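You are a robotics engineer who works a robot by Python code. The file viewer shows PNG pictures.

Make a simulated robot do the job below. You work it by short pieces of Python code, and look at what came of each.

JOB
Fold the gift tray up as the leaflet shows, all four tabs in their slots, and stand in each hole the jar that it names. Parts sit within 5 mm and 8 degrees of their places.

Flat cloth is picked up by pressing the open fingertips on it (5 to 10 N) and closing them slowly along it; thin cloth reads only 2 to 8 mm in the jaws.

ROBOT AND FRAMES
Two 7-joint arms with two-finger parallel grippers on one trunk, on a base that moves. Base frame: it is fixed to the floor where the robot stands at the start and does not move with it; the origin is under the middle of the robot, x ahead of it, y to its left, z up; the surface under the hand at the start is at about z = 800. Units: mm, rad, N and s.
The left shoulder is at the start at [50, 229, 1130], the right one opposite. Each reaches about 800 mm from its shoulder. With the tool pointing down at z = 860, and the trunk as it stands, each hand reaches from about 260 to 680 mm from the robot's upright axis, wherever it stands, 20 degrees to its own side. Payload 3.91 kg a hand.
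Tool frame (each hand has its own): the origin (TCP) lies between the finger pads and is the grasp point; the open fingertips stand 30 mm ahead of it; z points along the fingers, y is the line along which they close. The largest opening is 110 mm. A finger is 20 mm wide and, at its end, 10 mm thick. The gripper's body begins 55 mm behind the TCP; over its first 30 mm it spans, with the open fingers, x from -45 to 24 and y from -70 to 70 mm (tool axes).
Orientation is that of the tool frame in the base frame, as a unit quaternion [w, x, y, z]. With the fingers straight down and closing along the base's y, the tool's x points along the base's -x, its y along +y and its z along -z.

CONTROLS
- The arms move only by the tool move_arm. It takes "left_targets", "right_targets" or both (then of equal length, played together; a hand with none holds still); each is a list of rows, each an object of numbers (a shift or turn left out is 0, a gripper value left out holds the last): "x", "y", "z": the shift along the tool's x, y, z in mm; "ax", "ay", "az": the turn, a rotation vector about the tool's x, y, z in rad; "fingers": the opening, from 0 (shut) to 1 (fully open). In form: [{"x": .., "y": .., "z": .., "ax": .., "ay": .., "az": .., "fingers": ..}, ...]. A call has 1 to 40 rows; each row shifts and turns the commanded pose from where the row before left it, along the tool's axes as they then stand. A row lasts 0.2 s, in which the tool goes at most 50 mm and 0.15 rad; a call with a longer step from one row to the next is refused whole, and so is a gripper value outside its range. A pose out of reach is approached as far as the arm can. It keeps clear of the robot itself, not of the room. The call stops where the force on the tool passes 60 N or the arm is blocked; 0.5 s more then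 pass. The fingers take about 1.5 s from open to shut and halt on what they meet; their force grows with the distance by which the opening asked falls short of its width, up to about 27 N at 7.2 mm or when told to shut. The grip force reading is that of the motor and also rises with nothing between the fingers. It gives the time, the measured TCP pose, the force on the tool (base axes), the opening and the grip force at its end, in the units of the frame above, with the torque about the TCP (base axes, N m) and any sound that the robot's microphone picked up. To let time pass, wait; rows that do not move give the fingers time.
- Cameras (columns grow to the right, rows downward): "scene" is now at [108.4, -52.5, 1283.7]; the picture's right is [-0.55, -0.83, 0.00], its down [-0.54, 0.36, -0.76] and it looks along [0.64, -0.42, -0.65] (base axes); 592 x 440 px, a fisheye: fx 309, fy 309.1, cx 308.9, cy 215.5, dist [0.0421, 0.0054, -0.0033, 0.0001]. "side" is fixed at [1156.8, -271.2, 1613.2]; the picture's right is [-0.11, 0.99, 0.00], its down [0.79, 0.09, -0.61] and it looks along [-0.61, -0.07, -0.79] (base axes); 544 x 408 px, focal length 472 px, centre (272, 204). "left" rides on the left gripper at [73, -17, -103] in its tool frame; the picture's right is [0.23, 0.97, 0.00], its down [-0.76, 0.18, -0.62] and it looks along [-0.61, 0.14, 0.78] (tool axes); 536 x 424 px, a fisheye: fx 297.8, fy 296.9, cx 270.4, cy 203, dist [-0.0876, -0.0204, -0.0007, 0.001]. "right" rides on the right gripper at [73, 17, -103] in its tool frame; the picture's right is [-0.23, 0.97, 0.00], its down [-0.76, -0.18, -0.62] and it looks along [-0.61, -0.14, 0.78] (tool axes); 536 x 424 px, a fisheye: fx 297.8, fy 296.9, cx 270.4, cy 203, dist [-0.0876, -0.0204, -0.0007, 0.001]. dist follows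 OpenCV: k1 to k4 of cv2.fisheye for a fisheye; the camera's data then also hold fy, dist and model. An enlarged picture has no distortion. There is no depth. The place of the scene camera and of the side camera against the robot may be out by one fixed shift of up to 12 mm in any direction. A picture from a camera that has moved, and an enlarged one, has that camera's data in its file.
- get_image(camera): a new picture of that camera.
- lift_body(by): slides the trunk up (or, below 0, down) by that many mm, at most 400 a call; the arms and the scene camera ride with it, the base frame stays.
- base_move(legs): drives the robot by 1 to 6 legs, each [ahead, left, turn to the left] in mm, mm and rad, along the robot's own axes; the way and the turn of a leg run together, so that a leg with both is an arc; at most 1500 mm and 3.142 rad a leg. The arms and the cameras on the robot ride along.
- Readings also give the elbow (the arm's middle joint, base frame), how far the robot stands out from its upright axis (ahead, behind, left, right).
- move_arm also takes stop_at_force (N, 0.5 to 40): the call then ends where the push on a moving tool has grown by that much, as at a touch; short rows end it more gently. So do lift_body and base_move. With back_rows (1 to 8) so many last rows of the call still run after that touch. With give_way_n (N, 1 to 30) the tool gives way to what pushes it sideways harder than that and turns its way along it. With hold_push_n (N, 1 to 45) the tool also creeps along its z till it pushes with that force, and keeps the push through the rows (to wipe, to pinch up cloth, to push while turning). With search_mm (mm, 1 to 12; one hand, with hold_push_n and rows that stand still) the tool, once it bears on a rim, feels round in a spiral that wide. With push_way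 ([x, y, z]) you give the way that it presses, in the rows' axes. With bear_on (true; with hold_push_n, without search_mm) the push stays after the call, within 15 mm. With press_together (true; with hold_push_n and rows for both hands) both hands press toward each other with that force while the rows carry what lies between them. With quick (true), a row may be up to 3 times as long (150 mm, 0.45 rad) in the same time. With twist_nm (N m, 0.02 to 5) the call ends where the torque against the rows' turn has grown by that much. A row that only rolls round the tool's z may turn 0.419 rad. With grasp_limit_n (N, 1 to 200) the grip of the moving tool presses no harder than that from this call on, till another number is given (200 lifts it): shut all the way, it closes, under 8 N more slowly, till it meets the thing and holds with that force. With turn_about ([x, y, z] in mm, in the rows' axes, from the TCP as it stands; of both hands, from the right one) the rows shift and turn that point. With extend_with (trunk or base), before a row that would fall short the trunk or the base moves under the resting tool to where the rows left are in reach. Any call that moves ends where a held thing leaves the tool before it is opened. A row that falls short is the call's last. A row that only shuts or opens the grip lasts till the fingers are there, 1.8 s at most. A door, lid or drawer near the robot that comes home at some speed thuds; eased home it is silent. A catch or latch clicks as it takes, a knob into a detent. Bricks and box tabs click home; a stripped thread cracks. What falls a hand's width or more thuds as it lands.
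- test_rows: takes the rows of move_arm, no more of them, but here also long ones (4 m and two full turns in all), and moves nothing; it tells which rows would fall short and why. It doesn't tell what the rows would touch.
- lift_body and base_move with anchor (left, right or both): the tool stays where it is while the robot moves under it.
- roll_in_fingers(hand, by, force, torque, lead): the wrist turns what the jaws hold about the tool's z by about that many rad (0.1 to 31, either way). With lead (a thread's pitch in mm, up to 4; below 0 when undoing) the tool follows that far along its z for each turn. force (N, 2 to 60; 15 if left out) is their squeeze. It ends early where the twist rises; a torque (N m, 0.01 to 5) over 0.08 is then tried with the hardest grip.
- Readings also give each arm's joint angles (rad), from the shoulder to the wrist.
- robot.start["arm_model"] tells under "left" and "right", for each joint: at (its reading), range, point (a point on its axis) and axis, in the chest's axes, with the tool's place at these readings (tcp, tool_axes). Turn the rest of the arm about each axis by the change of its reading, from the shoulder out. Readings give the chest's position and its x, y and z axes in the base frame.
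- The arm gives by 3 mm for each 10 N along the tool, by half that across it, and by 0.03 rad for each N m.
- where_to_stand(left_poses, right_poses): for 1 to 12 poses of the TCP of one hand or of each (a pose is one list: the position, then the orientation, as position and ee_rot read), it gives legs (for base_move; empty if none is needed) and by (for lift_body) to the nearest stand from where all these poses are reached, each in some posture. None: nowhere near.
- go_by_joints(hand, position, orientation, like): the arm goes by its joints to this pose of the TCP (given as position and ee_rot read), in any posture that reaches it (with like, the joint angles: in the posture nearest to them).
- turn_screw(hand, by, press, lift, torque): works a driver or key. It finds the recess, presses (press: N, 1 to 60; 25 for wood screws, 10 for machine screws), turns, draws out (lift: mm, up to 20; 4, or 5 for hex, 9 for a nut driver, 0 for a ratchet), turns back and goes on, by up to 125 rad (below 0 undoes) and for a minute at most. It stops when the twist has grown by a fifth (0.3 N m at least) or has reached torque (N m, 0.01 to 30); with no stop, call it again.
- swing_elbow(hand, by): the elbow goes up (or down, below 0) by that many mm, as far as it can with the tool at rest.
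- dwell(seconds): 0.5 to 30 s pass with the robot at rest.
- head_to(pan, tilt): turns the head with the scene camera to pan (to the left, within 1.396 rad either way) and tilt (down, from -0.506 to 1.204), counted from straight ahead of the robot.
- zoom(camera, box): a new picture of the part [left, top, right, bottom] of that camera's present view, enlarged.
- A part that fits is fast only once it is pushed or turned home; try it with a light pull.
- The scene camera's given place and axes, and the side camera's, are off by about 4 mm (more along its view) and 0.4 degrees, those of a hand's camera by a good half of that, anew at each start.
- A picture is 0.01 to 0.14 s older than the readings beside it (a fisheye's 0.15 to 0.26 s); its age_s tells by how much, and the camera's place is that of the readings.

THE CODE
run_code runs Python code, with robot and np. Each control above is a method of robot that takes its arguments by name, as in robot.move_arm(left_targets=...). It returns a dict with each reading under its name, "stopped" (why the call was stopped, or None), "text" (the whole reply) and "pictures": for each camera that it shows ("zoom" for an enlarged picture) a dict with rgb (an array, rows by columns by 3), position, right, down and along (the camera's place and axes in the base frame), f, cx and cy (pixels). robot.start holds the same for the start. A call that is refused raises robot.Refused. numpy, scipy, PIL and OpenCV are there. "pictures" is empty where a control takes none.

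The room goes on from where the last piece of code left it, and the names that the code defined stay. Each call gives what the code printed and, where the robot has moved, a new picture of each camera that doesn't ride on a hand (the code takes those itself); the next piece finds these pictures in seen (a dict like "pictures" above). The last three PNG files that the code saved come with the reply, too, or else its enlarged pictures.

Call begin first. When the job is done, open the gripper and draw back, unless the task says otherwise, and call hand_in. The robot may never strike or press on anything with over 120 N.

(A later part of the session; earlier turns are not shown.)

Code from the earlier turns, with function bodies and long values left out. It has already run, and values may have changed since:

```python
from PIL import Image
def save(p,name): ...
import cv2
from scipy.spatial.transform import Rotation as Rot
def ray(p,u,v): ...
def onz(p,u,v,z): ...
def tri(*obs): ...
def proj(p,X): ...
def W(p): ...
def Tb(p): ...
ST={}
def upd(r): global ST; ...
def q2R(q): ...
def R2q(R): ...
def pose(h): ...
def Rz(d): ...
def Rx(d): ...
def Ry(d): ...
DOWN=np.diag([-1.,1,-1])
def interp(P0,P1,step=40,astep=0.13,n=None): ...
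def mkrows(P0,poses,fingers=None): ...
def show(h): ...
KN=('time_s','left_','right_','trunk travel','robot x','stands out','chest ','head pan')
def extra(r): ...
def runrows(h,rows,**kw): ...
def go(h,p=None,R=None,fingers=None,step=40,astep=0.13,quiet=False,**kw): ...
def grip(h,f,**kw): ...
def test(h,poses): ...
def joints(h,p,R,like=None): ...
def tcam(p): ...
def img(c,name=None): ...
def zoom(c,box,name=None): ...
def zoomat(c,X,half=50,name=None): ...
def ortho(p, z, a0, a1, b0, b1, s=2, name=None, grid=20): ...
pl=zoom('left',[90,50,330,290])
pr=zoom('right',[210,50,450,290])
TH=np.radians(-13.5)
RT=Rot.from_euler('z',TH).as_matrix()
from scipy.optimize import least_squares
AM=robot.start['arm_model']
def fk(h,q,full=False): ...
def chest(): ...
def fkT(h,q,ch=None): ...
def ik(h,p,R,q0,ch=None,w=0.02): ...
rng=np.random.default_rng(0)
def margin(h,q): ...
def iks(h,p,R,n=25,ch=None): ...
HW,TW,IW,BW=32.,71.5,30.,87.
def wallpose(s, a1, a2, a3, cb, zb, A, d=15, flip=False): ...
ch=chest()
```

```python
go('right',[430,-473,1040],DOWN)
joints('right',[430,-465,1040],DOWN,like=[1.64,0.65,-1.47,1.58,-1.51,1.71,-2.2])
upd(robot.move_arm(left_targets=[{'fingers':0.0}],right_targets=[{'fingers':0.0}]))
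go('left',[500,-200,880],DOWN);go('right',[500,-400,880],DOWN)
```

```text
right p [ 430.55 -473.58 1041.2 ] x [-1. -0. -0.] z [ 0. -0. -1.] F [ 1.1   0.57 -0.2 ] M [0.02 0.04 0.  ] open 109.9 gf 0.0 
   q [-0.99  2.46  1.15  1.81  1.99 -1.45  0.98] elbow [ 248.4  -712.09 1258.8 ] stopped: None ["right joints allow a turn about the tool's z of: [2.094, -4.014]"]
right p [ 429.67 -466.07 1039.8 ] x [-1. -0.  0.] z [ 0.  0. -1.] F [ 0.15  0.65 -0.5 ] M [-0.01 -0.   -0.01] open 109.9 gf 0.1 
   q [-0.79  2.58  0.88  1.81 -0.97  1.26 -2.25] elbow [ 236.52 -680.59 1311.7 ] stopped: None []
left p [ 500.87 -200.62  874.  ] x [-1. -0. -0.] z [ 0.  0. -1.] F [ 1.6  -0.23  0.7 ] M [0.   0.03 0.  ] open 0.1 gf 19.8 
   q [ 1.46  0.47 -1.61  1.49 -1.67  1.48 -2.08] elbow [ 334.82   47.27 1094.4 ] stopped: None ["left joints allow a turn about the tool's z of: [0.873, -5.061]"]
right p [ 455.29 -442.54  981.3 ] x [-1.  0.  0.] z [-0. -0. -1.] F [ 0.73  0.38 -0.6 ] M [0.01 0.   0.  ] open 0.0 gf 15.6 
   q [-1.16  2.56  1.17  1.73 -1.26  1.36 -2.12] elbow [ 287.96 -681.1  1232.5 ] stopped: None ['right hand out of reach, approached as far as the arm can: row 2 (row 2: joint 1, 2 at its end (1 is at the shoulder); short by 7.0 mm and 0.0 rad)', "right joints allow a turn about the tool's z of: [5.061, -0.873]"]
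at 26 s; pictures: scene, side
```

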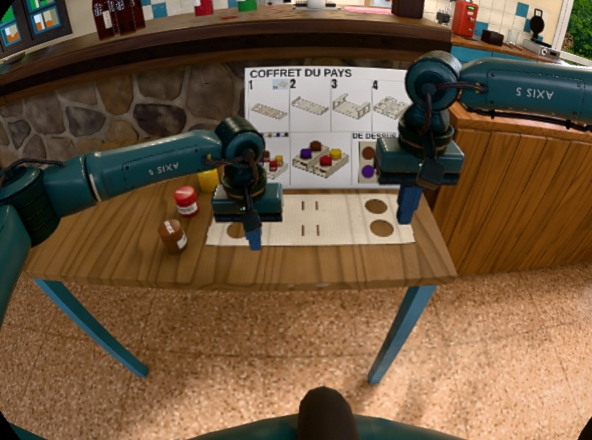

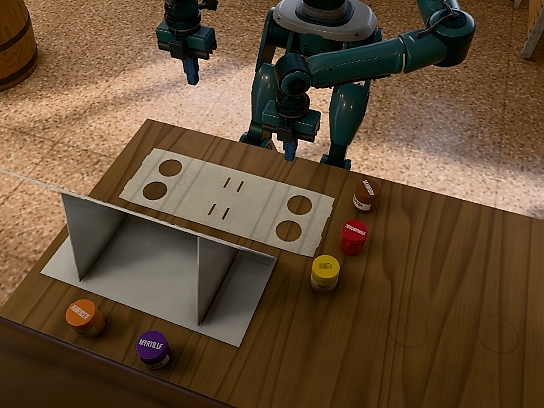

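```python
print(ST['text']);show('left')
q=np.array([-0.2,0.5,-0.55,2.0,-1.15,-0.65,0.5]);print(fkT('right',q)[:2])
for q in iks('right',[300,-600,1000],DOWN,20): print(q,margin('right',q).min().round(2),fkT('right',q)[2][3])
```

```text
time_s: 25.7
left_position: [440.1, -312.0, 873.9]
left_ee_rot: [0.003, 0.116, 0.993, 0.0]
left_force: [0.4, 0.2, -0.4]
left_moment: [0.01, -0.02, -0.01]
left_opening: 0.1
left_gripper_force: 19.9
left_joint angles: [1.454, 0.468, -1.609, 1.494, -1.674, 1.471, -2.082]
left_elbow: [339.8, -30.7, 1096.6]
right_position: [339.4, -536.6, 981.3]
right_ee_rot: [-0.001, 0.118, 0.993, -0.001]
right_force: [0.8, 0.2, -0.6]
right_moment: [0.01, 0.0, 0.0]
right_opening: 0.0
right_gripper_force: 15.6
right_joint angles: [-1.162, 2.564, 1.166, 1.728, -1.257, 1.36, -2.117]
right_elbow: [121.0, -729.5, 1232.5]
right hand out of reach, approached as far as the arm can: row 2 (row 2: joint 1, 2 at its end (1 is at the shoulder); short by 7.0 mm and 0.0 rad)
right joints allow a turn about the tool's z of: [5.061, -0.873]
trunk travel left (down, up): [-349.0, 154.0]
robot x, y, heading: [-70.5, -282.7, -0.261]
stands out: [551.0, 295.0, 413.0, 453.0]
chest position: [-74.5, -283.4, 1130.6]
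chest axes: [[0.9665, -0.2568, 0.0001], [0.2568, 0.9665, -0.0001], [-0.0001, 0.0001, 1.0]]
head pan, tilt: [0.0, 0.752]
left p [ 500.77 -200.64  873.9 ] x [-1.   -0.   -0.01] z [ 0.01  0.   -1.  ] F [ 0.34  0.29 -0.4 ] M [ 0.01 -0.02 -0.01] open 0.1 gf 19.9 
   q [ 1.45  0.47 -1.61  1.49 -1.67  1.47 -2.08] elbow [ 337.58   49.47 1096.6 ] stopped: None ['right hand out of reach, approached as far as the arm can: row 2 (row 2: joint 1, 2 at its end (1 is at the shoulder); short by 7.0 mm and 0.0 rad)', "right joints allow a turn about the tool's z of: [5.061, -0.873]"]
(array([ 429.6 , -488.68,  814.12]), array([[-0.05, -0.07,  1.  ],
       [-0.83,  0.55, -0.01],
       [-0.55, -0.83, -0.09]]))
[ 2.25  1.36 -2.06  2.32 -1.36  1.61 -2.23] 0.19 [ 100.31 -824.34 1174.46]
[ 2.68  1.26 -2.55  2.32  1.85 -1.46  0.87] 0.02 [  92.99 -816.45 1217.02]
[ 0.84  1.23 -0.51  2.32 -1.5   1.99 -2.18] 0.02 [ 127.73 -813.76 1067.24]
[ 2.35  1.35 -2.17  2.32 -1.35  1.58 -2.24] 0.19 [  98.87 -823.44 1181.96]
[-0.66  1.82  0.82  2.32  1.81 -1.54  0.89] 0.19 [  96.88 -821.73 1193.06]
[ 0.84  1.23 -0.51  2.32  1.65 -1.99  0.97] 0.02 [ 127.76 -813.75 1067.22]
[ 1.85  1.38 -1.63  2.32  1.75 -1.69  0.93] 0.19 [ 105.31 -825.78 1150.64]
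[-0.14  2.55 -0.02  2.32 -0.84  0.83 -2.64] 0.02 [  90.22 -698.75 1381.54]
at 26 s; pictures: none, as the robot has not moved
```

```python
go('right',[340,-580,1030],DOWN)
try:
    joints('right',[340,-600,1030],DOWN,like=[1.9,1.3,-1.65,2.2,-1.4,1.69,-2.2])
except robot.Refused as e: print(e)
```

```text
right p [ 338.99 -581.84 1028.7 ] x [-1.    0.   -0.01] z [ 0.01  0.01 -1.  ] F [ 0.1   0.44 -0.6 ] M [0.01 0.02 0.  ] open 0.0 gf 16.4 
   q [-0.74  1.98  0.95  2.18 -1.23  1.52 -2.25] elbow [ 132.81 -803.8  1221.9 ] stopped: None ["right joints allow a turn about the tool's z of: [5.585, -0.698]"]
right p [ 341.03 -600.58 1028.7 ] x [-1.  0.  0.] z [-0.  0. -1.] F [-0.41  0.   -0.5 ] M [-0.05 -0.02 -0.02] open 0.0 gf 15.5 
   q [ 1.82  1.27 -1.53  2.16 -1.35  1.75 -2.25] elbow [ 140.56 -813.77 1158.7 ] stopped: None []
at 33 s; pictures: scene, side
```

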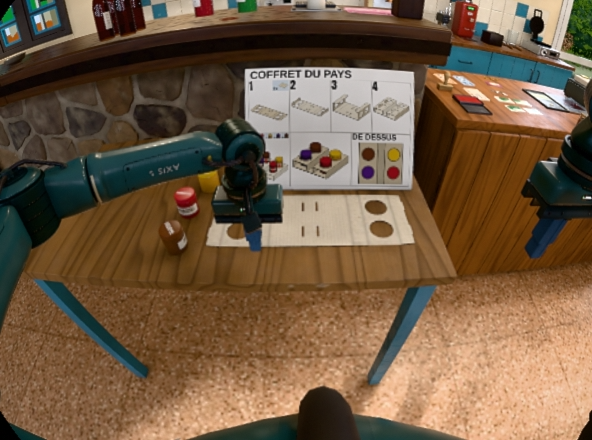

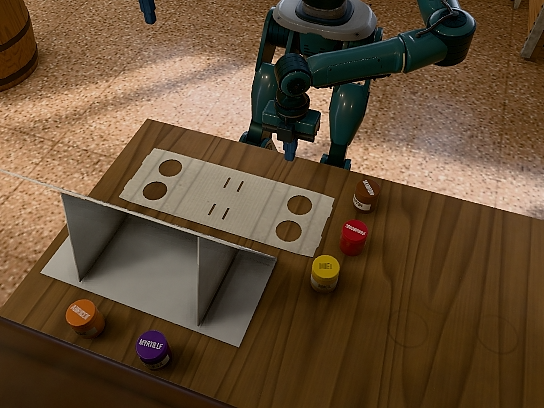

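```python
def settle(h,p,R,tol=0.6,n=3,**kw):
    for i in range(n):
        p0,R0=pose(h)
        if np.linalg.norm(p0-p)<tol and Rot.from_matrix(R0.T@R).magnitude()<0.005: break
        go(h,p,R,quiet=True,**kw)
def goto(h,p,R=None,**kw):
    p=np.array(p,float);R=R if R is not None else pose(h)[1]
    r=go(h,p,R,quiet=True,**kw)
    if not r['stopped']: settle(h,p,R,n=2)
    show(h)
def touch(h,d,f=3,step=1.5,**kw):
    P0=pose(h);n=int(np.ceil(np.linalg.norm(d)/step))
    r=runrows(h,mkrows(P0,interp(P0,(P0[0]+np.array(d,float),P0[1]),n=n)),stop_at_force=f,**kw);show(h);return r
zoom('scene',[345,125,420,195],'a.png')
goto('right',[500,-410,900],DOWN)
goto('right',[495,-410,845],DOWN);touch('right',[0,0,-25])
goto('left',[495,-200,845],DOWN);touch('left',[0,0,-25])
upd(robot.dwell(seconds=0.5));show('left');show('right')
```

```text
right p [ 499.9  -410.34  901.1 ] x [-1.  0. -0.] z [ 0.    0.01 -1.  ] F [ 0.44 -0.1   0.3 ] M [ 0.02  0.04 -0.01] open 0.0 gf 16.5 
   q [ 1.58  0.46 -1.69  1.49 -1.55  1.45 -2.14] elbow [ 322.95 -648.22 1121.4 ] stopped: None ["right joints allow a turn about the tool's z of: [5.061, -0.873]"]
right p [ 498.34 -411.12  845.2 ] x [-1. -0.  0.] z [-0.  0. -1.] F [ 0.48 -0.3   0.5 ] M [ 0.03 -0.03 -0.03] open 0.0 gf 16.6 
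   q [ 1.49  0.45 -1.74  1.46 -1.62  1.36 -2.14] elbow [ 324.2  -648.74 1096.8 ] stopped: None ["right joints allow a turn about the tool's z of: [5.061, -0.698]"]
right p [ 496.47 -411.47  830.  ] x [-1.  0.  0.] z [-0.  0. -1.] F [ 0.05 -0.19  0.7 ] M [-0.    0.01  0.03] open 0.0 gf 16.5 
   q [ 1.46  0.44 -1.75  1.45 -1.64  1.34 -2.14] elbow [ 323.67 -645.68 1089.6 ] stopped: stopped in row 12 (right hand): the force on the tool changed by as much as was asked; the commanded pose now lies on the row's line, as far along as the tool got ["right joints allow a turn about the tool's z of: [5.061, -0.698]", "stopped in row 12 (right hand): the force on the tool changed by as much as was asked; the commanded pose now lies on the row's line, as far along as the tool got"]
left p [ 495.96 -199.43  846.2 ] x [-1.    0.01 -0.01] z [ 0.01  0.   -1.  ] F [ 0.02 -0.1   1.1 ] M [-0.01 -0.01 -0.03] open 0.1 gf 19.5 
   q [ 1.43  0.47 -1.65  1.51 -1.69  1.42 -2.08] elbow [ 333.52   50.97 1084.1 ] stopped: None ["left joints allow a turn about the tool's z of: [0.873, -5.061]"]
left p [ 495.76 -196.91  829.9 ] x [-1.    0.01 -0.01] z [ 0.01  0.   -1.  ] F [-0.55  0.59  1.4 ] M [ 0.03 -0.   -0.01] open 0.1 gf 20.0 
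   q [ 1.41  0.47 -1.66  1.49 -1.71  1.39 -2.09] elbow [ 332.13   48.17 1076.2 ] stopped: stopped in row 13 (left hand): the force on the tool changed by as much as was asked; the commanded pose now lies on the row's line, as far along as the tool got ["left joints allow a turn about the tool's z of: [0.873, -5.411]", "stopped in row 13 (left hand): the force on the tool changed by as much as was asked; the commanded pose now lies on the row's line, as far along as the tool got"]
left p [ 495.76 -196.91  829.9 ] x [-1.    0.01 -0.01] z [ 0.01  0.   -1.  ] F [ 0.41 -0.42 -0.5 ] M [-0.01  0.03  0.03] open 0.1 gf 20.0 
   q [ 1.41  0.47 -1.66  1.49 -1.71  1.39 -2.09] elbow [ 332.13   48.17 1076.2 ] stopped: None []
right p [ 497.07 -412.25  829.  ] x [-1. -0.  0.] z [-0.  0. -1.] F [ 0.32  0.39 -0.3 ] M [0.   0.   0.02] open 0.0 gf 16.0 
   q [ 1.46  0.44 -1.75  1.44 -1.64  1.34 -2.15] elbow [ 323.67 -645.68 1089.6 ] stopped: None []
at 46 s; pictures: scene, side, a.png
```

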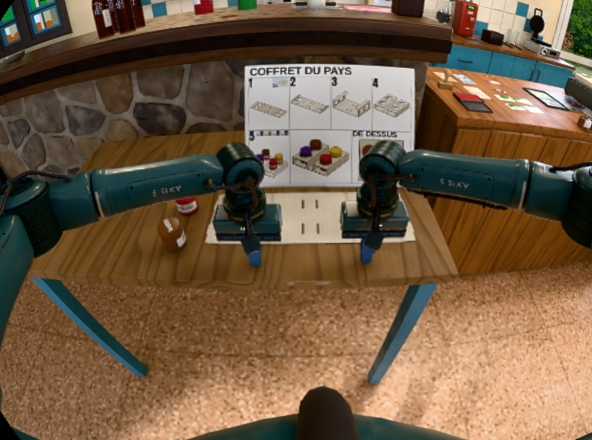

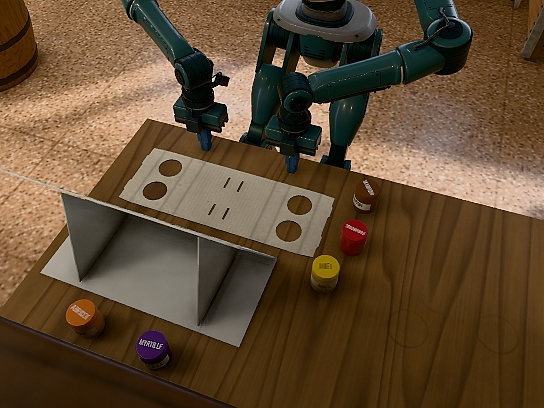

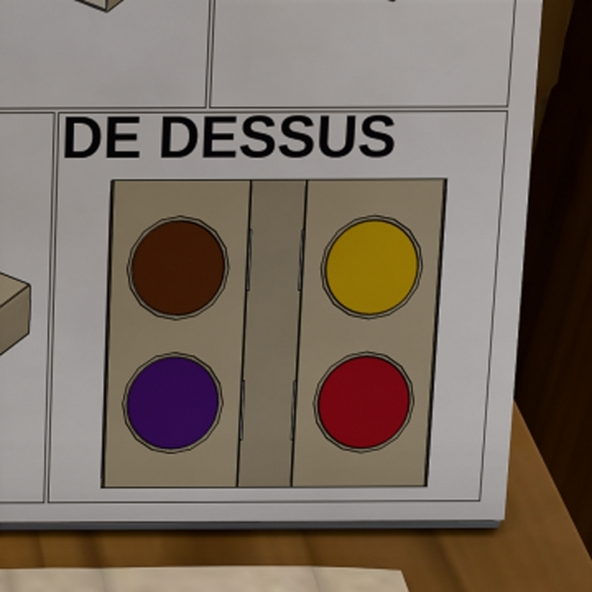

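```python
KN=KN+('left joints allow','right joints allow','stopped in row')
ZT=799.5
def go2(pL,RL,pR,RR,step=40,astep=0.13,fL=None,fR=None,**kw):
    A0,B0=pose('left'),pose('right')
    n=max(len(interp(A0,(np.array(pL,float),RL),step,astep)),len(interp(B0,(np.array(pR,float),RR),step,astep)))
    a=mkrows(A0,interp(A0,(np.array(pL,float),RL),n=n),fL);b=mkrows(B0,interp(B0,(np.array(pR,float),RR),n=n),fR)
    for i in range(0,n,40):
        r=upd(robot.move_arm(left_targets=a[i:i+40],right_targets=b[i:i+40],**kw))
        if r['stopped']:break
    show('left');show('right');return r
go2([480,-200,900],DOWN,[480,-410,900],DOWN,fL=1,fR=1)
go2([520,-200,930],DOWN,[520,-410,930],DOWN,fL=1,fR=1)
pl=img('left');pr=img('right')
ortho(pl,ZT+3,430,720,-360,-60,3,'a.png');ortho(pr,ZT+3,430,720,-560,-260,3,'b.png');
```

```text
left p [ 482.53 -198.33  897.6 ] x [-1.    0.    0.01] z [-0.01 -0.01 -1.  ] F [ 1.19  0.6  -1.  ] M [-0.02 -0.   -0.01] open 71.8 gf 0.6 
   q [ 1.51  0.52 -1.6   1.6  -1.62  1.51 -2.03] elbow [ 332.38   63.86 1105.2 ] stopped: None []
right p [ 477.36 -408.55  901.7 ] x [-1.  0.  0.] z [-0.  0. -1.] F [ 0.17 -0.27  0.8 ] M [-0.01  0.01  0.  ] open 71.1 gf 1.0 
   q [ 1.58  0.5  -1.68  1.59 -1.57  1.46 -2.07] elbow [ 319.35 -661.53 1123.4 ] stopped: None []
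left p [ 516.41 -201.93  929.5 ] x [-1.  0.  0.] z [ 0.  0. -1.] F [ 0.22 -0.05 -0.7 ] M [0.01 0.01 0.01] open 109.8 gf 0.1 
   q [ 1.56  0.44 -1.57  1.43 -1.58  1.57 -2.13] elbow [ 340.59   41.66 1118.8 ] stopped: None []
right p [ 521.35 -410.13  928.4 ] x [-1. -0.  0.] z [-0.  0. -1.] F [-0.5   0.81  0.1 ] M [0.   0.   0.02] open 110.1 gf 0.1 
   q [ 1.61  0.41 -1.65  1.37 -1.52  1.52 -2.21] elbow [ 328.21 -637.6  1133.7 ] stopped: None []
at 47 s; pictures: scene, side, a.png, b.png
```

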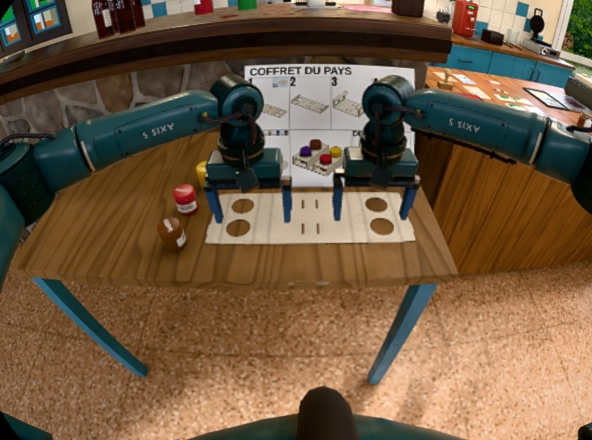

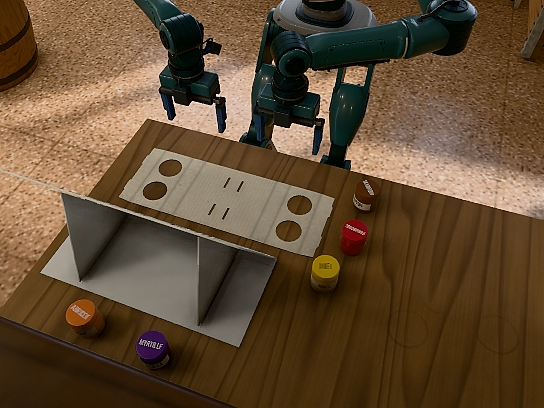

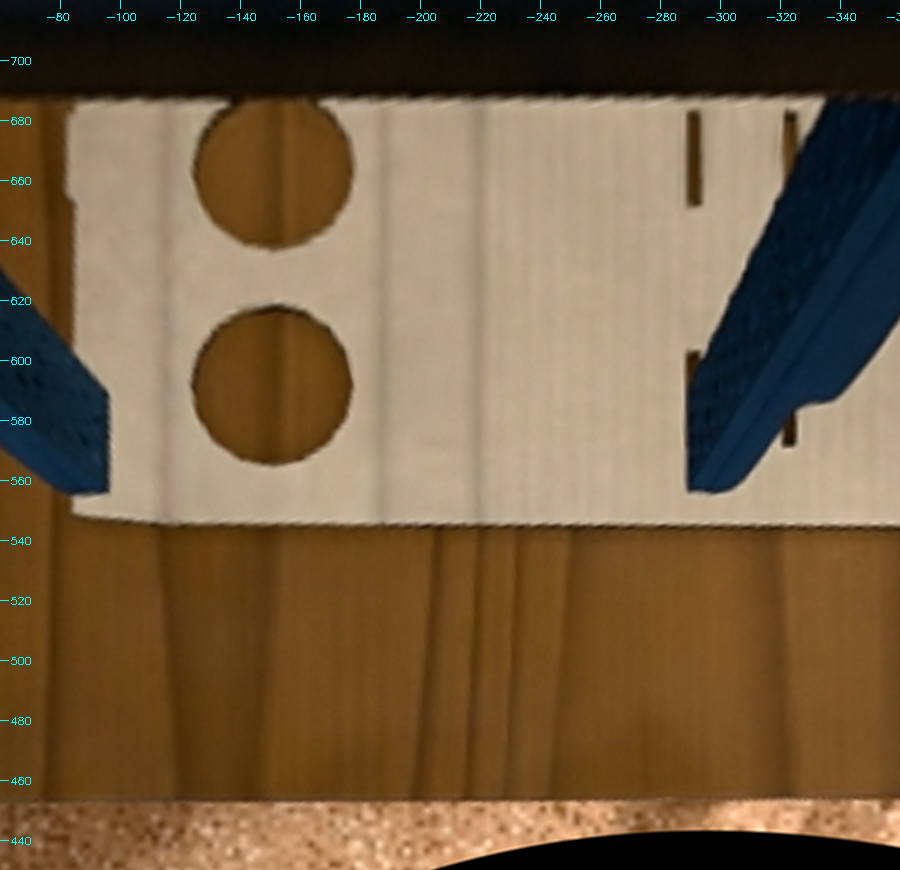

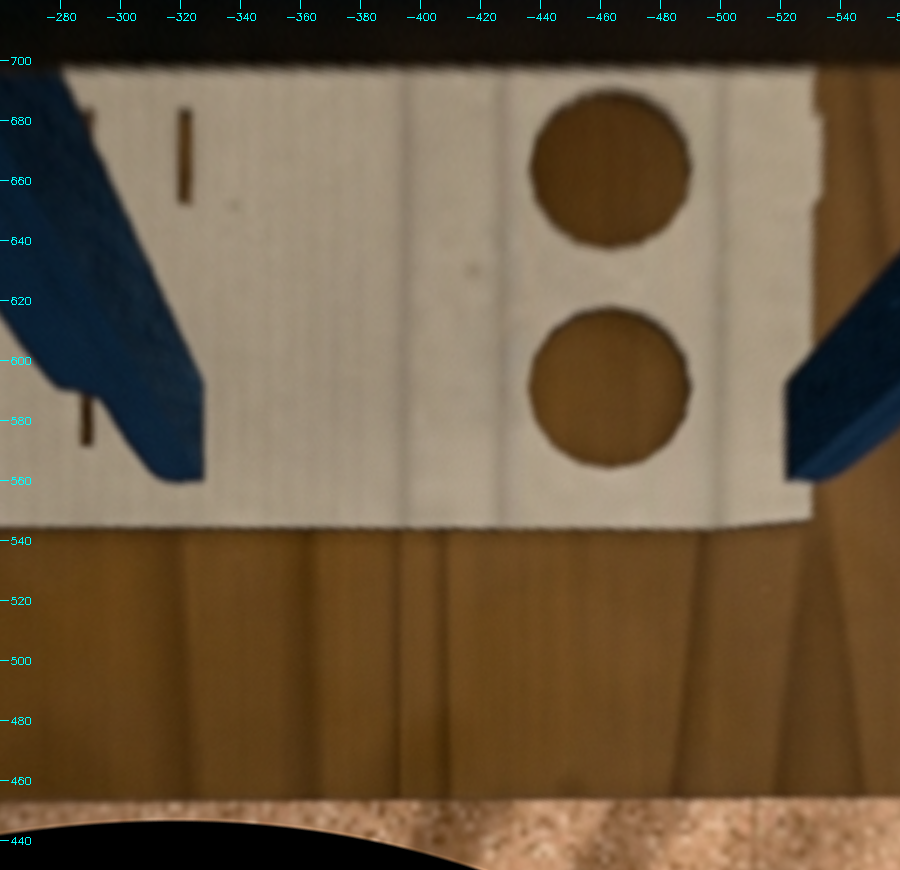

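```python
def pp(): print(ST['time_s'],pose('left')[0],pose('right')[0],Tb(ST['chest position']),ST['robot x, y, heading'])
pp()
for i in range(3): upd(robot.dwell(seconds=0.5));pp()
for d in [(-20,0,0),(-20,0,0),(-20,0,0),(0,0,20),(0,0,20)]:
    row=[dict(x=d[0],y=d[1],z=d[2],fingers=0.0)]
    upd(robot.move_arm(left_targets=row,right_targets=row));pp()
    upd(robot.dwell(seconds=1));pp()
```

```text
47.5 [ 516.41 -201.93  929.5 ] [ 521.35 -410.13  928.4 ] [  -5.36 -295.1  1124.3 ] [-70.5, -282.7, -0.261]
48.0 [ 516.36 -202.14  929.6 ] [ 521.32 -410.44  928.  ] [  -5.36 -295.1  1124.3 ] [-70.5, -282.7, -0.261]
48.5 [ 516.36 -202.14  929.6 ] [ 521.32 -410.44  927.9 ] [  -5.36 -295.1  1124.3 ] [-70.5, -282.7, -0.261]
49.0 [ 516.26 -202.17  929.6 ] [ 521.32 -410.44  927.9 ] [  -5.36 -295.1  1124.3 ] [-70.5, -282.7, -0.261]
50.2 [ 538.74 -202.01  931.9 ] [ 543.59 -410.24  929.9 ] [  -5.45 -295.13 1124.3 ] [-70.5, -282.7, -0.261]
51.2 [ 538.43 -201.99  931.8 ] [ 543.61 -409.92  929.8 ] [  -5.36 -295.1  1124.3 ] [-70.5, -282.7, -0.261]
51.9 [ 556.06 -202.18  930.8 ] [ 562.62 -408.55  928.4 ] [  -5.67 -295.08 1124.3 ] [-70.5, -282.7, -0.261]
52.9 [ 556.33 -202.01  930.6 ] [ 562.89 -408.38  928.4 ] [  -5.36 -295.1  1124.3 ] [-70.5, -282.7, -0.261]
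53.5 [ 574.75 -202.93  932.9 ] [ 582.08 -410.35  928.3 ] [  -5.45 -295.13 1124.3 ] [-70.5, -282.7, -0.261]
54.5 [ 574.71 -202.74  932.7 ] [ 582.15 -410.65  928.4 ] [  -5.36 -295.1  1124.3 ] [-70.5, -282.7, -0.261]
55.1 [ 574.79 -201.79  912.8 ] [ 581.5  -410.08  909.8 ] [  -5.45 -295.13 1124.3 ] [-70.5, -282.7, -0.261]
56.1 [ 574.79 -201.79  912.8 ] [ 581.69 -410.04  910.2 ] [  -5.36 -295.1  1124.3 ] [-70.5, -282.7, -0.261]
56.7 [ 575.35 -201.14  891.8 ] [ 582.78 -410.7   887.5 ] [  -5.45 -295.13 1124.3 ] [-70.5, -282.7, -0.261]
57.7 [ 575.45 -201.12  891.8 ] [ 582.85 -410.58  887.8 ] [  -5.36 -295.1  1124.3 ] [-70.5, -282.7, -0.261]
at 58 s; pictures: scene, side
```

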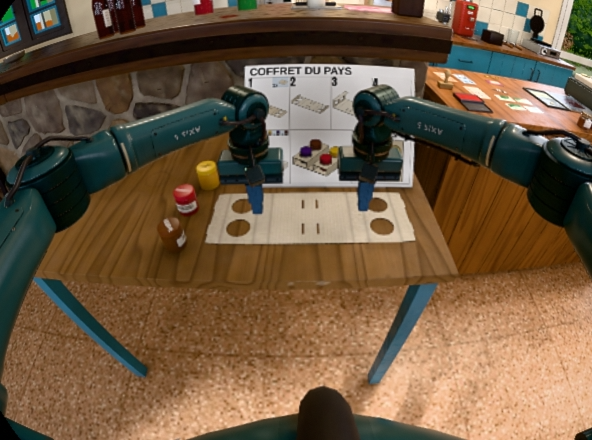

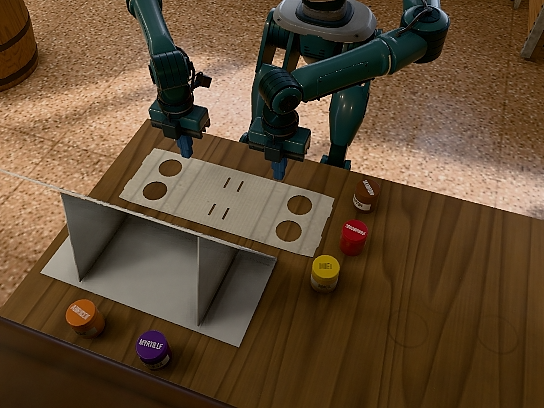

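```python
def holec(p,a,b,z=ZT+3,w=40):
    im=ortho(p,z,a-w,a+w,b-w,b+w,4,grid=0).astype(float)
    g=im[...,2];th=(np.percentile(g,90)+g[w*4-20:w*4+20,w*4-20:w*4+20].mean())/2
    n,lab,st,ce=cv2.connectedComponentsWithStats((g<th).astype(np.uint8))
    k=lab[w*4,w*4];return np.array([a+w-ce[k][1]/4,b+w-ce[k][0]/4]),round(2*np.sqrt(st[k,4]/np.pi)/4,1)
for d in [(0,0,-20),(10,0,0),(-10,0,0),(0,10,0),(0,-10,0),(0,0,10),(0,0,-10)]:
    row=[dict(x=d[0],y=d[1],z=d[2])]
    upd(robot.move_arm(left_targets=row,right_targets=row));upd(robot.dwell(seconds=0.5))
    print(d,pose('left')[0],holec(img('left'),591,-151),pose('right')[0],holec(img('right'),591,-463))
```

```text
(0, 0, -20) [ 573.93 -200.35  911.7 ] (array([ 588.85, -150.95]), np.float64(52.9)) [ 581.58 -412.12  910.1 ] (array([ 586.41, -462.74]), np.float64(53.1))
(10, 0, 0) [ 564.74 -200.2   912.3 ] (array([ 596.31, -158.98]), np.float64(62.3)) [ 571.07 -410.32  910.8 ] (array([ 587.23, -461.52]), np.float64(53.2))
(-10, 0, 0) [ 575.36 -200.32  911.6 ] (array([ 588.79, -151.44]), np.float64(53.1)) [ 581.67 -409.94  908.7 ] (array([ 586.72, -460.8 ]), np.float64(53.2))
(0, 10, 0) [ 576.1 -191.4  911.9] (array([ 596.22, -156.93]), np.float64(60.9)) [ 584.31 -399.53  908.4 ] (array([ 587.22, -463.79]), np.float64(53.3))
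(0, -10, 0) [ 575.42 -201.44  911.2 ] (array([ 590.47, -150.49]), np.float64(53.1)) [ 583.63 -409.98  909.4 ] (array([ 588.49, -462.88]), np.float64(53.4))
(0, 0, 10) [ 575.63 -202.31  901.7 ] (array([ 588.35, -151.81]), np.float64(53.0)) [ 583.09 -408.98  899.  ] (array([ 587.63, -462.73]), np.float64(53.3))
(0, 0, -10) [ 575.91 -200.91  912.5 ] (array([ 587.76, -151.  ]), np.float64(52.8)) [ 583.27 -409.76  910.5 ] (array([ 587.61, -463.23]), np.float64(53.4))
at 65 s; pictures: scene, side
```

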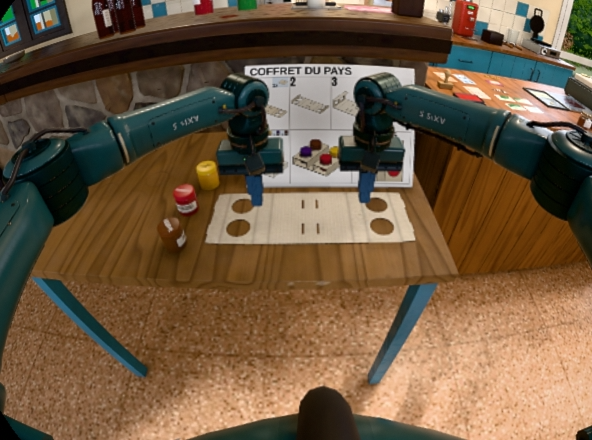

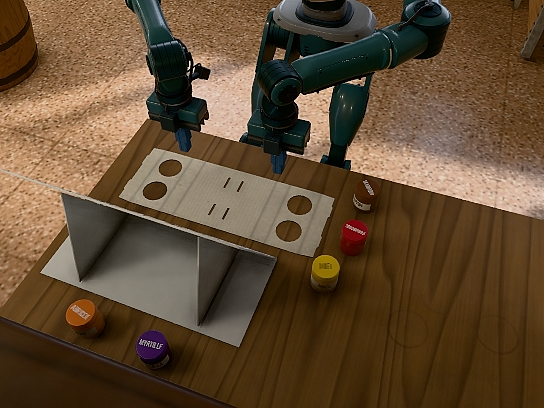

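```python
CMD={h:pose(h) for h in ['left','right']}
def sync(h,g=1.0):
    p,R=pose(h);p0,R0=CMD[h]
    CMD[h]=(p0+g*(p-p0),R0@Rot.from_rotvec(g*Rot.from_matrix(R0.T@R).as_rotvec()).as_matrix())
def play(paths,fingers={},blend=0.2,**kw):
    # paths: {hand:[poses]} of equal length, counted from the commanded pose
    n=len(next(iter(paths.values())))
    for i in range(0,n,40):
        a={h+'_targets':mkrows(CMD[h],P[i:i+40],fingers.get(h)) for h,P in paths.items()}
        r=upd(robot.move_arm(**a,**kw))
        bad=r['stopped'] or any('out of reach' in l for l in extra(r))
        for h,P in paths.items():
            CMD[h]=(np.array(P[i:i+40][-1][0],float),P[i:i+40][-1][1])
            if bad or 'hold_push_n' in kw or 'give_way_n' in kw: sync(h,1.0)
            elif blend: sync(h,blend)
        if bad: break
    return r
def show(h):
    p,R=pose(h)
    print(h,'p',p,'cmd',CMD[h][0],'x',R[:,0],'z',R[:,2],'F',Tb(ST[h+'_force']),'M',Tb(ST[h+'_moment']),'open',ST[h+'_opening'],'gf',ST[h+'_gripper_force'],'\n   q',np.array(ST[h+'_joint angles']),'stopped:',ST['stopped'], extra(ST))
def go(h,p=None,R=None,fingers=None,step=40,astep=0.13,quiet=False,**kw):
    P0=CMD[h];P1=(np.array(p,float) if p is not None else P0[0],R if R is not None else P0[1])
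    r=play({h:interp(P0,P1,step,astep)},{h:fingers},**kw)
    if not quiet: show(h)
    return r
def rel(h,d,**kw): return go(h,CMD[h][0]+np.array(d,float),**kw)
def go2(pL,RL,pR,RR,step=40,astep=0.13,fL=None,fR=None,**kw):
    A0,B0=CMD['left'],CMD['right'];A1=(np.array(pL,float),RL);B1=(np.array(pR,float),RR)
    n=max(len(interp(A0,A1,step,astep)),len(interp(B0,B1,step,astep)))
    r=play({'left':interp(A0,A1,n=n),'right':interp(B0,B1,n=n)},{'left':fL,'right':fR},**kw)
    show('left');show('right');return r
def joints(h,p,R,like=None):
    kw={} if like is None else {'like':[float(x) for x in like]}
    r=upd(robot.go_by_joints(hand=h,position=[float(x) for x in W(p)],orientation=R2q(RT@R),**kw))
    CMD[h]=(np.array(p,float),R)
    if r['stopped']: sync(h)
    show(h); return r
def test(h,poses): return robot.test_rows(**{h+'_targets':mkrows(CMD[h],poses)})['text']
def dw(s=0.5): return upd(robot.dwell(seconds=s))
def F(h): return Tb(ST[h+'_force'])
def M(h): return Tb(ST[h+'_moment'])
CMD['left']=(np.array([575.3,-201.0,911.8]),CMD['left'][1]);CMD['right']=(np.array([582.6,-410.2,909.6]),CMD['right'][1])
go2([635,-203,880],DOWN,[635,-411,880],DOWN)
go2([635,-203,840],DOWN,[635,-411,840],DOWN)
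for z in [836,834,833,832,831,830]:
    play({'left':[(np.array([635,-203,z]),DOWN)],'right':[(np.array([635,-411,z]),DOWN)]},blend=0);dw()
    print(z,pose('left')[0],F('left'),pose('right')[0],F('right'))
    if max(F('left')[2],F('right')[2])>14:break
```

```text
left p [ 637.06 -202.89  881.2 ] cmd [ 635.41 -202.98  880.24] x [-1.    0.    0.01] z [-0.01 -0.   -1.  ] F [-0.1  -0.02  0.4 ] M [0.04 0.04 0.02] open 0.0 gf 20.0 
   q [ 1.48 -0.   -1.58  0.41 -1.6   1.49 -2.71] stopped: None []
right p [ 636.87 -412.83  878.9 ] cmd [ 635.37 -411.37  879.78] x [-1.  0. -0.] z [ 0.   -0.01 -1.  ] F [-0.43  0.51 -0.7 ] M [ 0.01  0.   -0.01] open 0.0 gf 21.1 
   q [ 1.49 -0.11 -1.64  0.19 -1.53  1.48 -2.85] stopped: None []
left p [ 637.12 -204.83  840.3 ] cmd [ 637.12 -204.83  840.3 ] x [-1.  0.  0.] z [-0. -0. -1.] F [-0.49 -0.12 -0.2 ] M [ 0.03 -0.    0.  ] open 0.0 gf 20.2 
   q [ 1.42 -0.15 -1.57  0.1  -1.61  1.42 -2.86] stopped: None ['right hand out of reach, approached as far as the arm can: row 2 (row 2: the arm is stretched; short by 19.0 mm and 0.0 rad)']
right p [ 633.05 -414.47  857.8 ] cmd [ 633.05 -414.47  857.8 ] x [-1.  0.  0.] z [-0.   -0.01 -1.  ] F [-0.76 -0.7   0.2 ] M [-0.01 -0.    0.  ] open 0.0 gf 20.9 
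   q [ 1.45 -0.1  -1.65  0.22 -1.54  1.44 -2.84] stopped: None ['right hand out of reach, approached as far as the arm can: row 2 (row 2: the arm is stretched; short by 19.0 mm and 0.0 rad)']
836 [ 635.25 -202.19  837.4 ] [0.34 0.29 0.3 ] [ 633.19 -411.66  847.2 ] [ 0.4   0.92 -0.2 ]
834 [ 634.68 -203.66  833.1 ] [-0.26  0.66  0.2 ] [ 631.27 -412.22  841.4 ] [ 0.54  0.75 -0.3 ]
833 [ 635.85 -202.97  833.  ] [-0.84 -1.23  2.2 ] [ 631.54 -412.47  838.8 ] [ 0.66  0.26 -0.3 ]
832 [ 634.26 -201.5   832.4 ] [-0.1  -0.85  1.3 ] [ 631.03 -412.07  837.7 ] [-0.26  0.25  0.2 ]
831 [ 636.33 -204.09  833.6 ] [-0.89  1.12  3.8 ] [ 631.67 -411.3   834.9 ] [-0.68  0.25  1.2 ]
830 [ 635.91 -204.09  833.6 ] [ 1.86 -0.89 10.3 ] [ 629.99 -412.02  834.3 ] [ 0.24 -0.15  0.3 ]
at 74 s; pictures: scene, side
```

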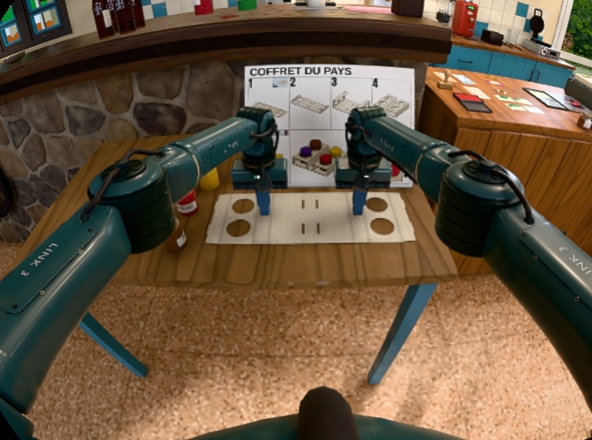

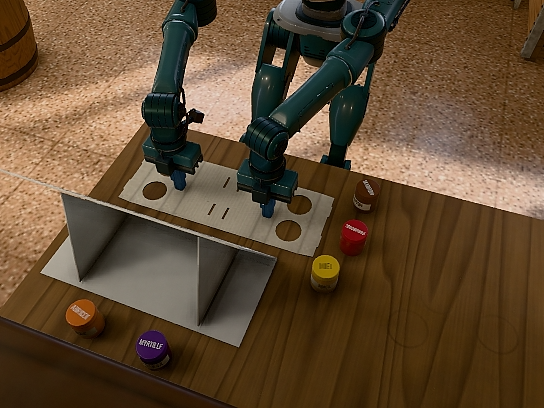

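```python
sync('left');sync('right')
go2([628,-203,860],DOWN,[625,-411,860],DOWN)
go2([607,-203,855],DOWN,[607,-411,855],DOWN)
for k in range(3):
    go2([607,-203,850-4*k],DOWN,[607,-411,850-4*k],DOWN,blend=0.4)
zl=zr=836
for it in range(12):
    play({'left':[(np.array([607,-203,zl]),DOWN)],'right':[(np.array([607,-411,zr]),DOWN)]},blend=0);dw()
    print(zl,zr,pose('left')[0],F('left'),pose('right')[0],F('right'))
    fl,fr=F('left')[2],F('right')[2]
    if fl>7 and fr>7:break
    if fl<=7: zl-=1
    if fr<=7: zr-=1
```

```text
left p [ 626.   -201.33  853.9 ] cmd [ 627.6  -202.67  858.78] x [-1.  0.  0.] z [-0.  0. -1.] F [ 0.24 -0.15 -0.2 ] M [-0.02 -0.01 -0.02] open 0.0 gf 20.1 
   q [ 1.44  0.06 -1.61  0.54 -1.6   1.44 -2.63] stopped: None []
right p [ 624.81 -410.58  859.7 ] cmd [ 624.96 -410.92  859.94] x [-1.   -0.01 -0.  ] z [ 0.  0. -1.] F [ 0.54  1.16 -0.3 ] M [-0.04  0.   -0.01] open 0.0 gf 21.0 
   q [ 1.46  0.04 -1.65  0.5  -1.55  1.44 -2.7 ] stopped: None []
left p [ 606.23 -203.4   849.1 ] cmd [ 606.85 -203.08  853.82] x [-1.  0. -0.] z [ 0.   -0.01 -1.  ] F [-0.53  0.08  0.  ] M [-0.03  0.    0.01] open 0.0 gf 20.2 
   q [ 1.44  0.17 -1.62  0.78 -1.61  1.42 -2.5 ] stopped: None []
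right p [ 608.34 -413.51  856.2 ] cmd [ 607.27 -411.5   855.24] x [-1.   -0.01 -0.  ] z [ 0.  0. -1.] F [0.44 0.31 0.8 ] M [ 0.   -0.01 -0.02] open 0.0 gf 21.3 
   q [ 1.46  0.14 -1.66  0.72 -1.56  1.42 -2.58] stopped: None []
left p [ 606.22 -202.48  844.  ] cmd [ 606.69 -202.79  847.6 ] x [-1.  0. -0.] z [ 0.   -0.01 -1.  ] F [-0.42 -0.41  0.4 ] M [-0.03  0.   -0.02] open 0.0 gf 20.0 
   q [ 1.43  0.17 -1.62  0.78 -1.61  1.42 -2.5 ] stopped: None []
right p [ 607.47 -411.15  850.3 ] cmd [ 607.19 -411.06  850.12] x [-1.   -0.01 -0.  ] z [ 0.  0. -1.] F [ 0.24 -0.56 -0.2 ] M [-0.05  0.03 -0.01] open 0.0 gf 21.5 
   q [ 1.46  0.14 -1.66  0.72 -1.56  1.41 -2.59] stopped: None []
left p [ 604.79 -201.69  843.  ] cmd [ 606.12 -202.47  844.8 ] x [-1.  0.  0.] z [-0.  0. -1.] F [ 0.78  0.19 -0.1 ] M [-0.01 -0.01  0.  ] open 0.0 gf 20.2 
   q [ 1.43  0.17 -1.62  0.78 -1.61  1.42 -2.5 ] stopped: None []
right p [ 606.64 -414.13  845.2 ] cmd [ 606.85 -412.25  845.68] x [-1.  0.  0.] z [-0. -0. -1.] F [ 0.31 -0.44  0.3 ] M [-0.04  0.01  0.02] open 0.0 gf 21.0 
   q [ 1.45  0.14 -1.67  0.72 -1.57  1.41 -2.57] stopped: None []
left p [ 606.28 -203.18  839.3 ] cmd [ 606.71 -203.07  840.92] x [-1.  0.  0.] z [-0.  0. -1.] F [-0.32  0.03  0.5 ] M [-0.01 -0.01 -0.02] open 0.0 gf 20.3 
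   q [ 1.42  0.16 -1.63  0.77 -1.62  1.41 -2.5 ] stopped: None []
right p [ 605.46 -410.09  842.8 ] cmd [ 606.38 -410.64  842.32] x [-1.  0.  0.] z [-0. -0. -1.] F [-0.46  0.2   0.2 ] M [ 0.01 -0.03 -0.01] open 0.0 gf 20.9 
   q [ 1.44  0.13 -1.67  0.72 -1.57  1.4  -2.57] stopped: None []
836 836 [ 608.11 -202.23  835.4 ] [-0.39  0.32  0.  ] [ 606.91 -411.39  837.9 ] [-0.54 -0.33  0.3 ]
835 835 [ 606.86 -203.45  833.7 ] [ 0.68  0.16 -0.6 ] [ 607.13 -410.2   834.9 ] [-0.5   1.22  0.3 ]
834 834 [ 606.84 -203.35  833.8 ] [-0.36  0.22  0.2 ] [ 607.52 -410.52  834.5 ] [ 0.58  0.14 -1.3 ]
833 833 [ 607.53 -201.95  832.7 ] [-0.12  0.49 -0.3 ] [ 607.19 -412.14  833.5 ] [-0.05  0.19  0.7 ]
832 832 [ 607.53 -201.95  832.6 ] [-0.46  0.2   3.4 ] [ 605.93 -409.87  832.9 ] [ 0.75 -0.13 -0.1 ]
831 831 [ 607.07 -202.17  832.7 ] [1.39 1.05 3.1 ] [ 608.22 -411.28  832.4 ] [-0.8  -0.09  3.7 ]
830 830 [ 607.09 -202.27  832.6 ] [0.62 1.69 5.5 ] [ 608.31 -411.26  832.3 ] [-2.73 -1.48  6.4 ]
829 829 [ 604.44 -203.62  832.1 ] [2.01 0.18 5.5 ] [ 608.51 -411.21  832.3 ] [-3.33 -1.11  6.2 ]
828 828 [ 604.44 -203.62  832.1 ] [0.08 0.53 8.1 ] [ 608.41 -411.23  832.3 ] [-0.38 -1.43  8.5 ]
at 86 s; pictures: scene, side
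```

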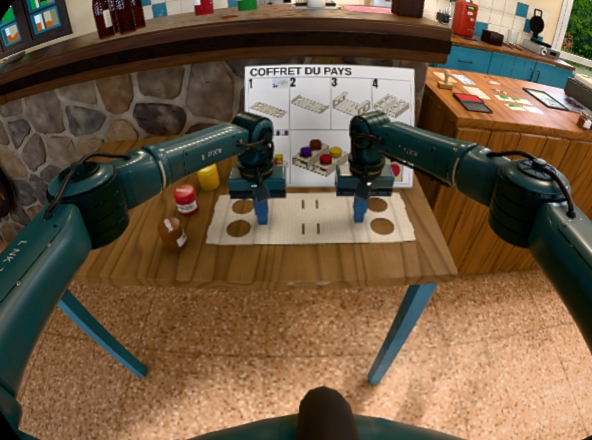

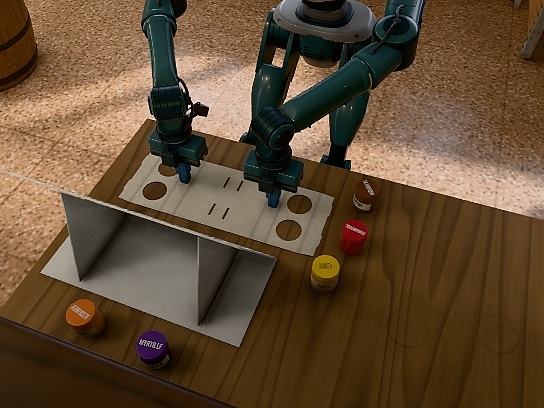

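```python
go2([547,-203,828],DOWN,[547,-411,828],DOWN,step=6,blend=0)
ps=zoom('side',[110,110,350,290]);ortho(ps,ZT+3,400,740,-560,-40,2,'a.png');
```

```text
left p [ 546.02 -201.91  832.9 ] cmd [ 547. -203.  828.] x [-1. -0. -0.] z [ 0.  0. -1.] F [3.57 0.55 7.6 ] M [ 0.02 -0.05 -0.04] open 0.0 gf 20.1 
   q [ 1.42  0.35 -1.65  1.21 -1.66  1.39 -2.25] stopped: None []
right p [ 551.47 -410.5   831.6 ] cmd [ 547. -411.  828.] x [-1.    0.   -0.01] z [ 0.01  0.01 -1.  ] F [4.76 0.32 9.5 ] M [ 0.01 -0.03  0.02] open 0.0 gf 21.3 
   q [ 1.46  0.33 -1.72  1.16 -1.59  1.35 -2.32] stopped: None []
at 88 s; pictures: scene, side, a.png
```

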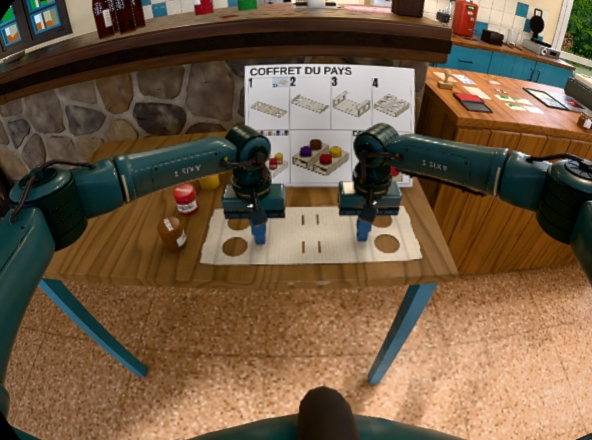

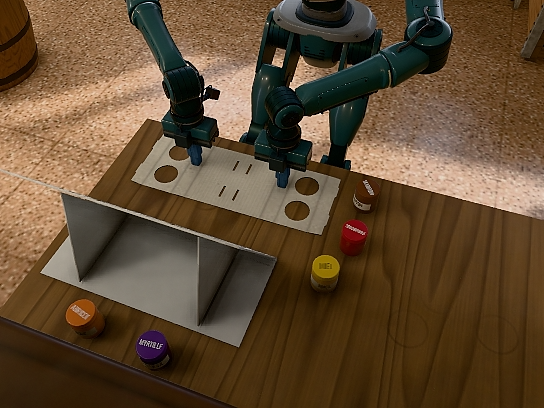

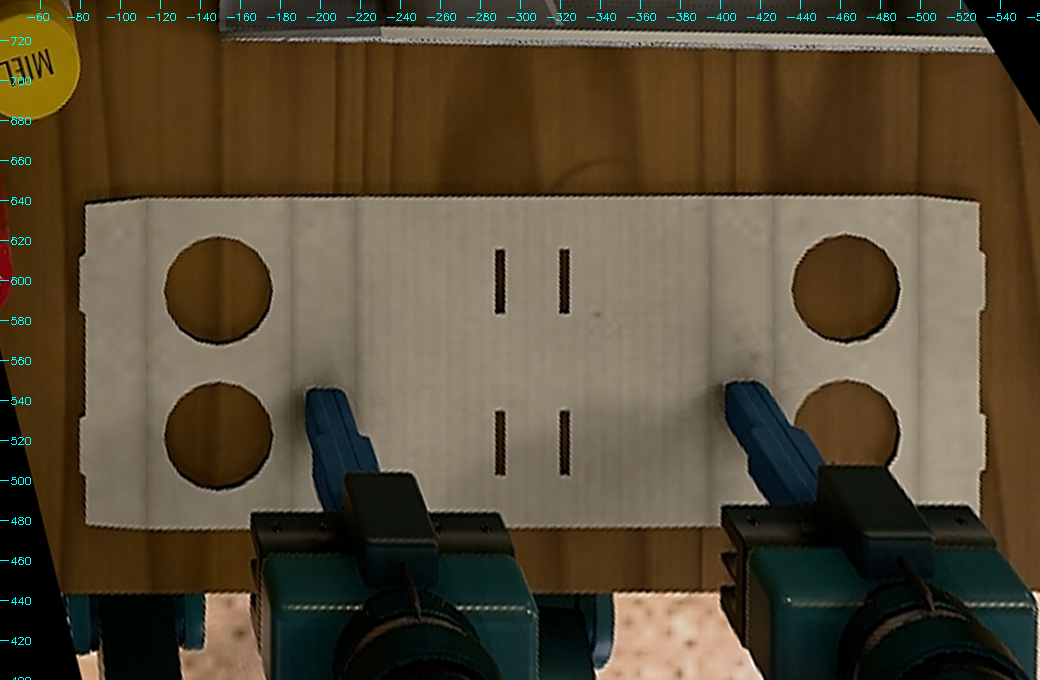

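```python
go2([479,-203,828],DOWN,[479,-411,828],DOWN,step=6,blend=0)
go2([480,-203,840],DOWN,[480,-411,840],DOWN,step=6,blend=0)
go2([440,-203,930],DOWN,[440,-411,930],DOWN,fL=1,fR=1);dw(1)
pl=img('left');pr=img('right')
ortho(pl,ZT+3,380,620,-360,-60,3,'a.png');ortho(pr,ZT+3,380,620,-560,-260,3,'b.png');
```

```text
left p [ 478.94 -201.77  834.  ] cmd [ 479. -203.  828.] x [-1.   -0.   -0.01] z [ 0.01  0.   -1.  ] F [ 3.82  1.23 10.2 ] M [ 0.04 -0.09 -0.01] open 0.0 gf 19.3 
   q [ 1.42  0.48 -1.67  1.56 -1.71  1.39 -2.02] stopped: None []
right p [ 481.95 -411.36  832.7 ] cmd [ 479. -411.  828.] x [-1.    0.   -0.01] z [ 0.01  0.   -1.  ] F [ 3.97 -1.1  10.7 ] M [-0.03 -0.09 -0.01] open 0.0 gf 20.9 
   q [ 1.47  0.47 -1.75  1.53 -1.66  1.33 -2.09] stopped: None []
left p [ 477.14 -202.    839.7 ] cmd [ 480. -203.  840.] x [-1. -0.  0.] z [-0. -0. -1.] F [-0.93 -0.43  0.9 ] M [0.04 0.01 0.02] open 0.0 gf 20.3 
   q [ 1.43  0.49 -1.67  1.57 -1.7   1.41 -2.02] stopped: None []
right p [ 479.94 -412.87  840.6 ] cmd [ 480. -411.  840.] x [-1.  0.  0.] z [-0.  0. -1.] F [-0.53  0.49 -0.4 ] M [-0.01 -0.03  0.  ] open 0.0 gf 21.2 
   q [ 1.49  0.48 -1.75  1.55 -1.64  1.35 -2.08] stopped: None []
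left p [ 439.36 -203.15  929.2 ] cmd [ 439.87 -203.03  929.84] x [-1.   -0.    0.01] z [-0.01 -0.   -1.  ] F [ 0.39 -0.32 -0.2 ] M [ 0.   -0.01 -0.04] open 87.2 gf 0.9 
   q [ 1.55  0.56 -1.59  1.79 -1.59  1.55 -1.9 ] stopped: None []
right p [ 440.41 -412.28  928.  ] cmd [ 440.08 -411.26  929.6 ] x [-1. -0.  0.] z [ 0.  0. -1.] F [ 0.2   0.46 -0.6 ] M [-0.05  0.01  0.03] open 85.1 gf 1.1 
   q [ 1.61  0.57 -1.67  1.77 -1.55  1.49 -1.97] stopped: None []
at 94 s; pictures: scene, side, a.png, b.png
```

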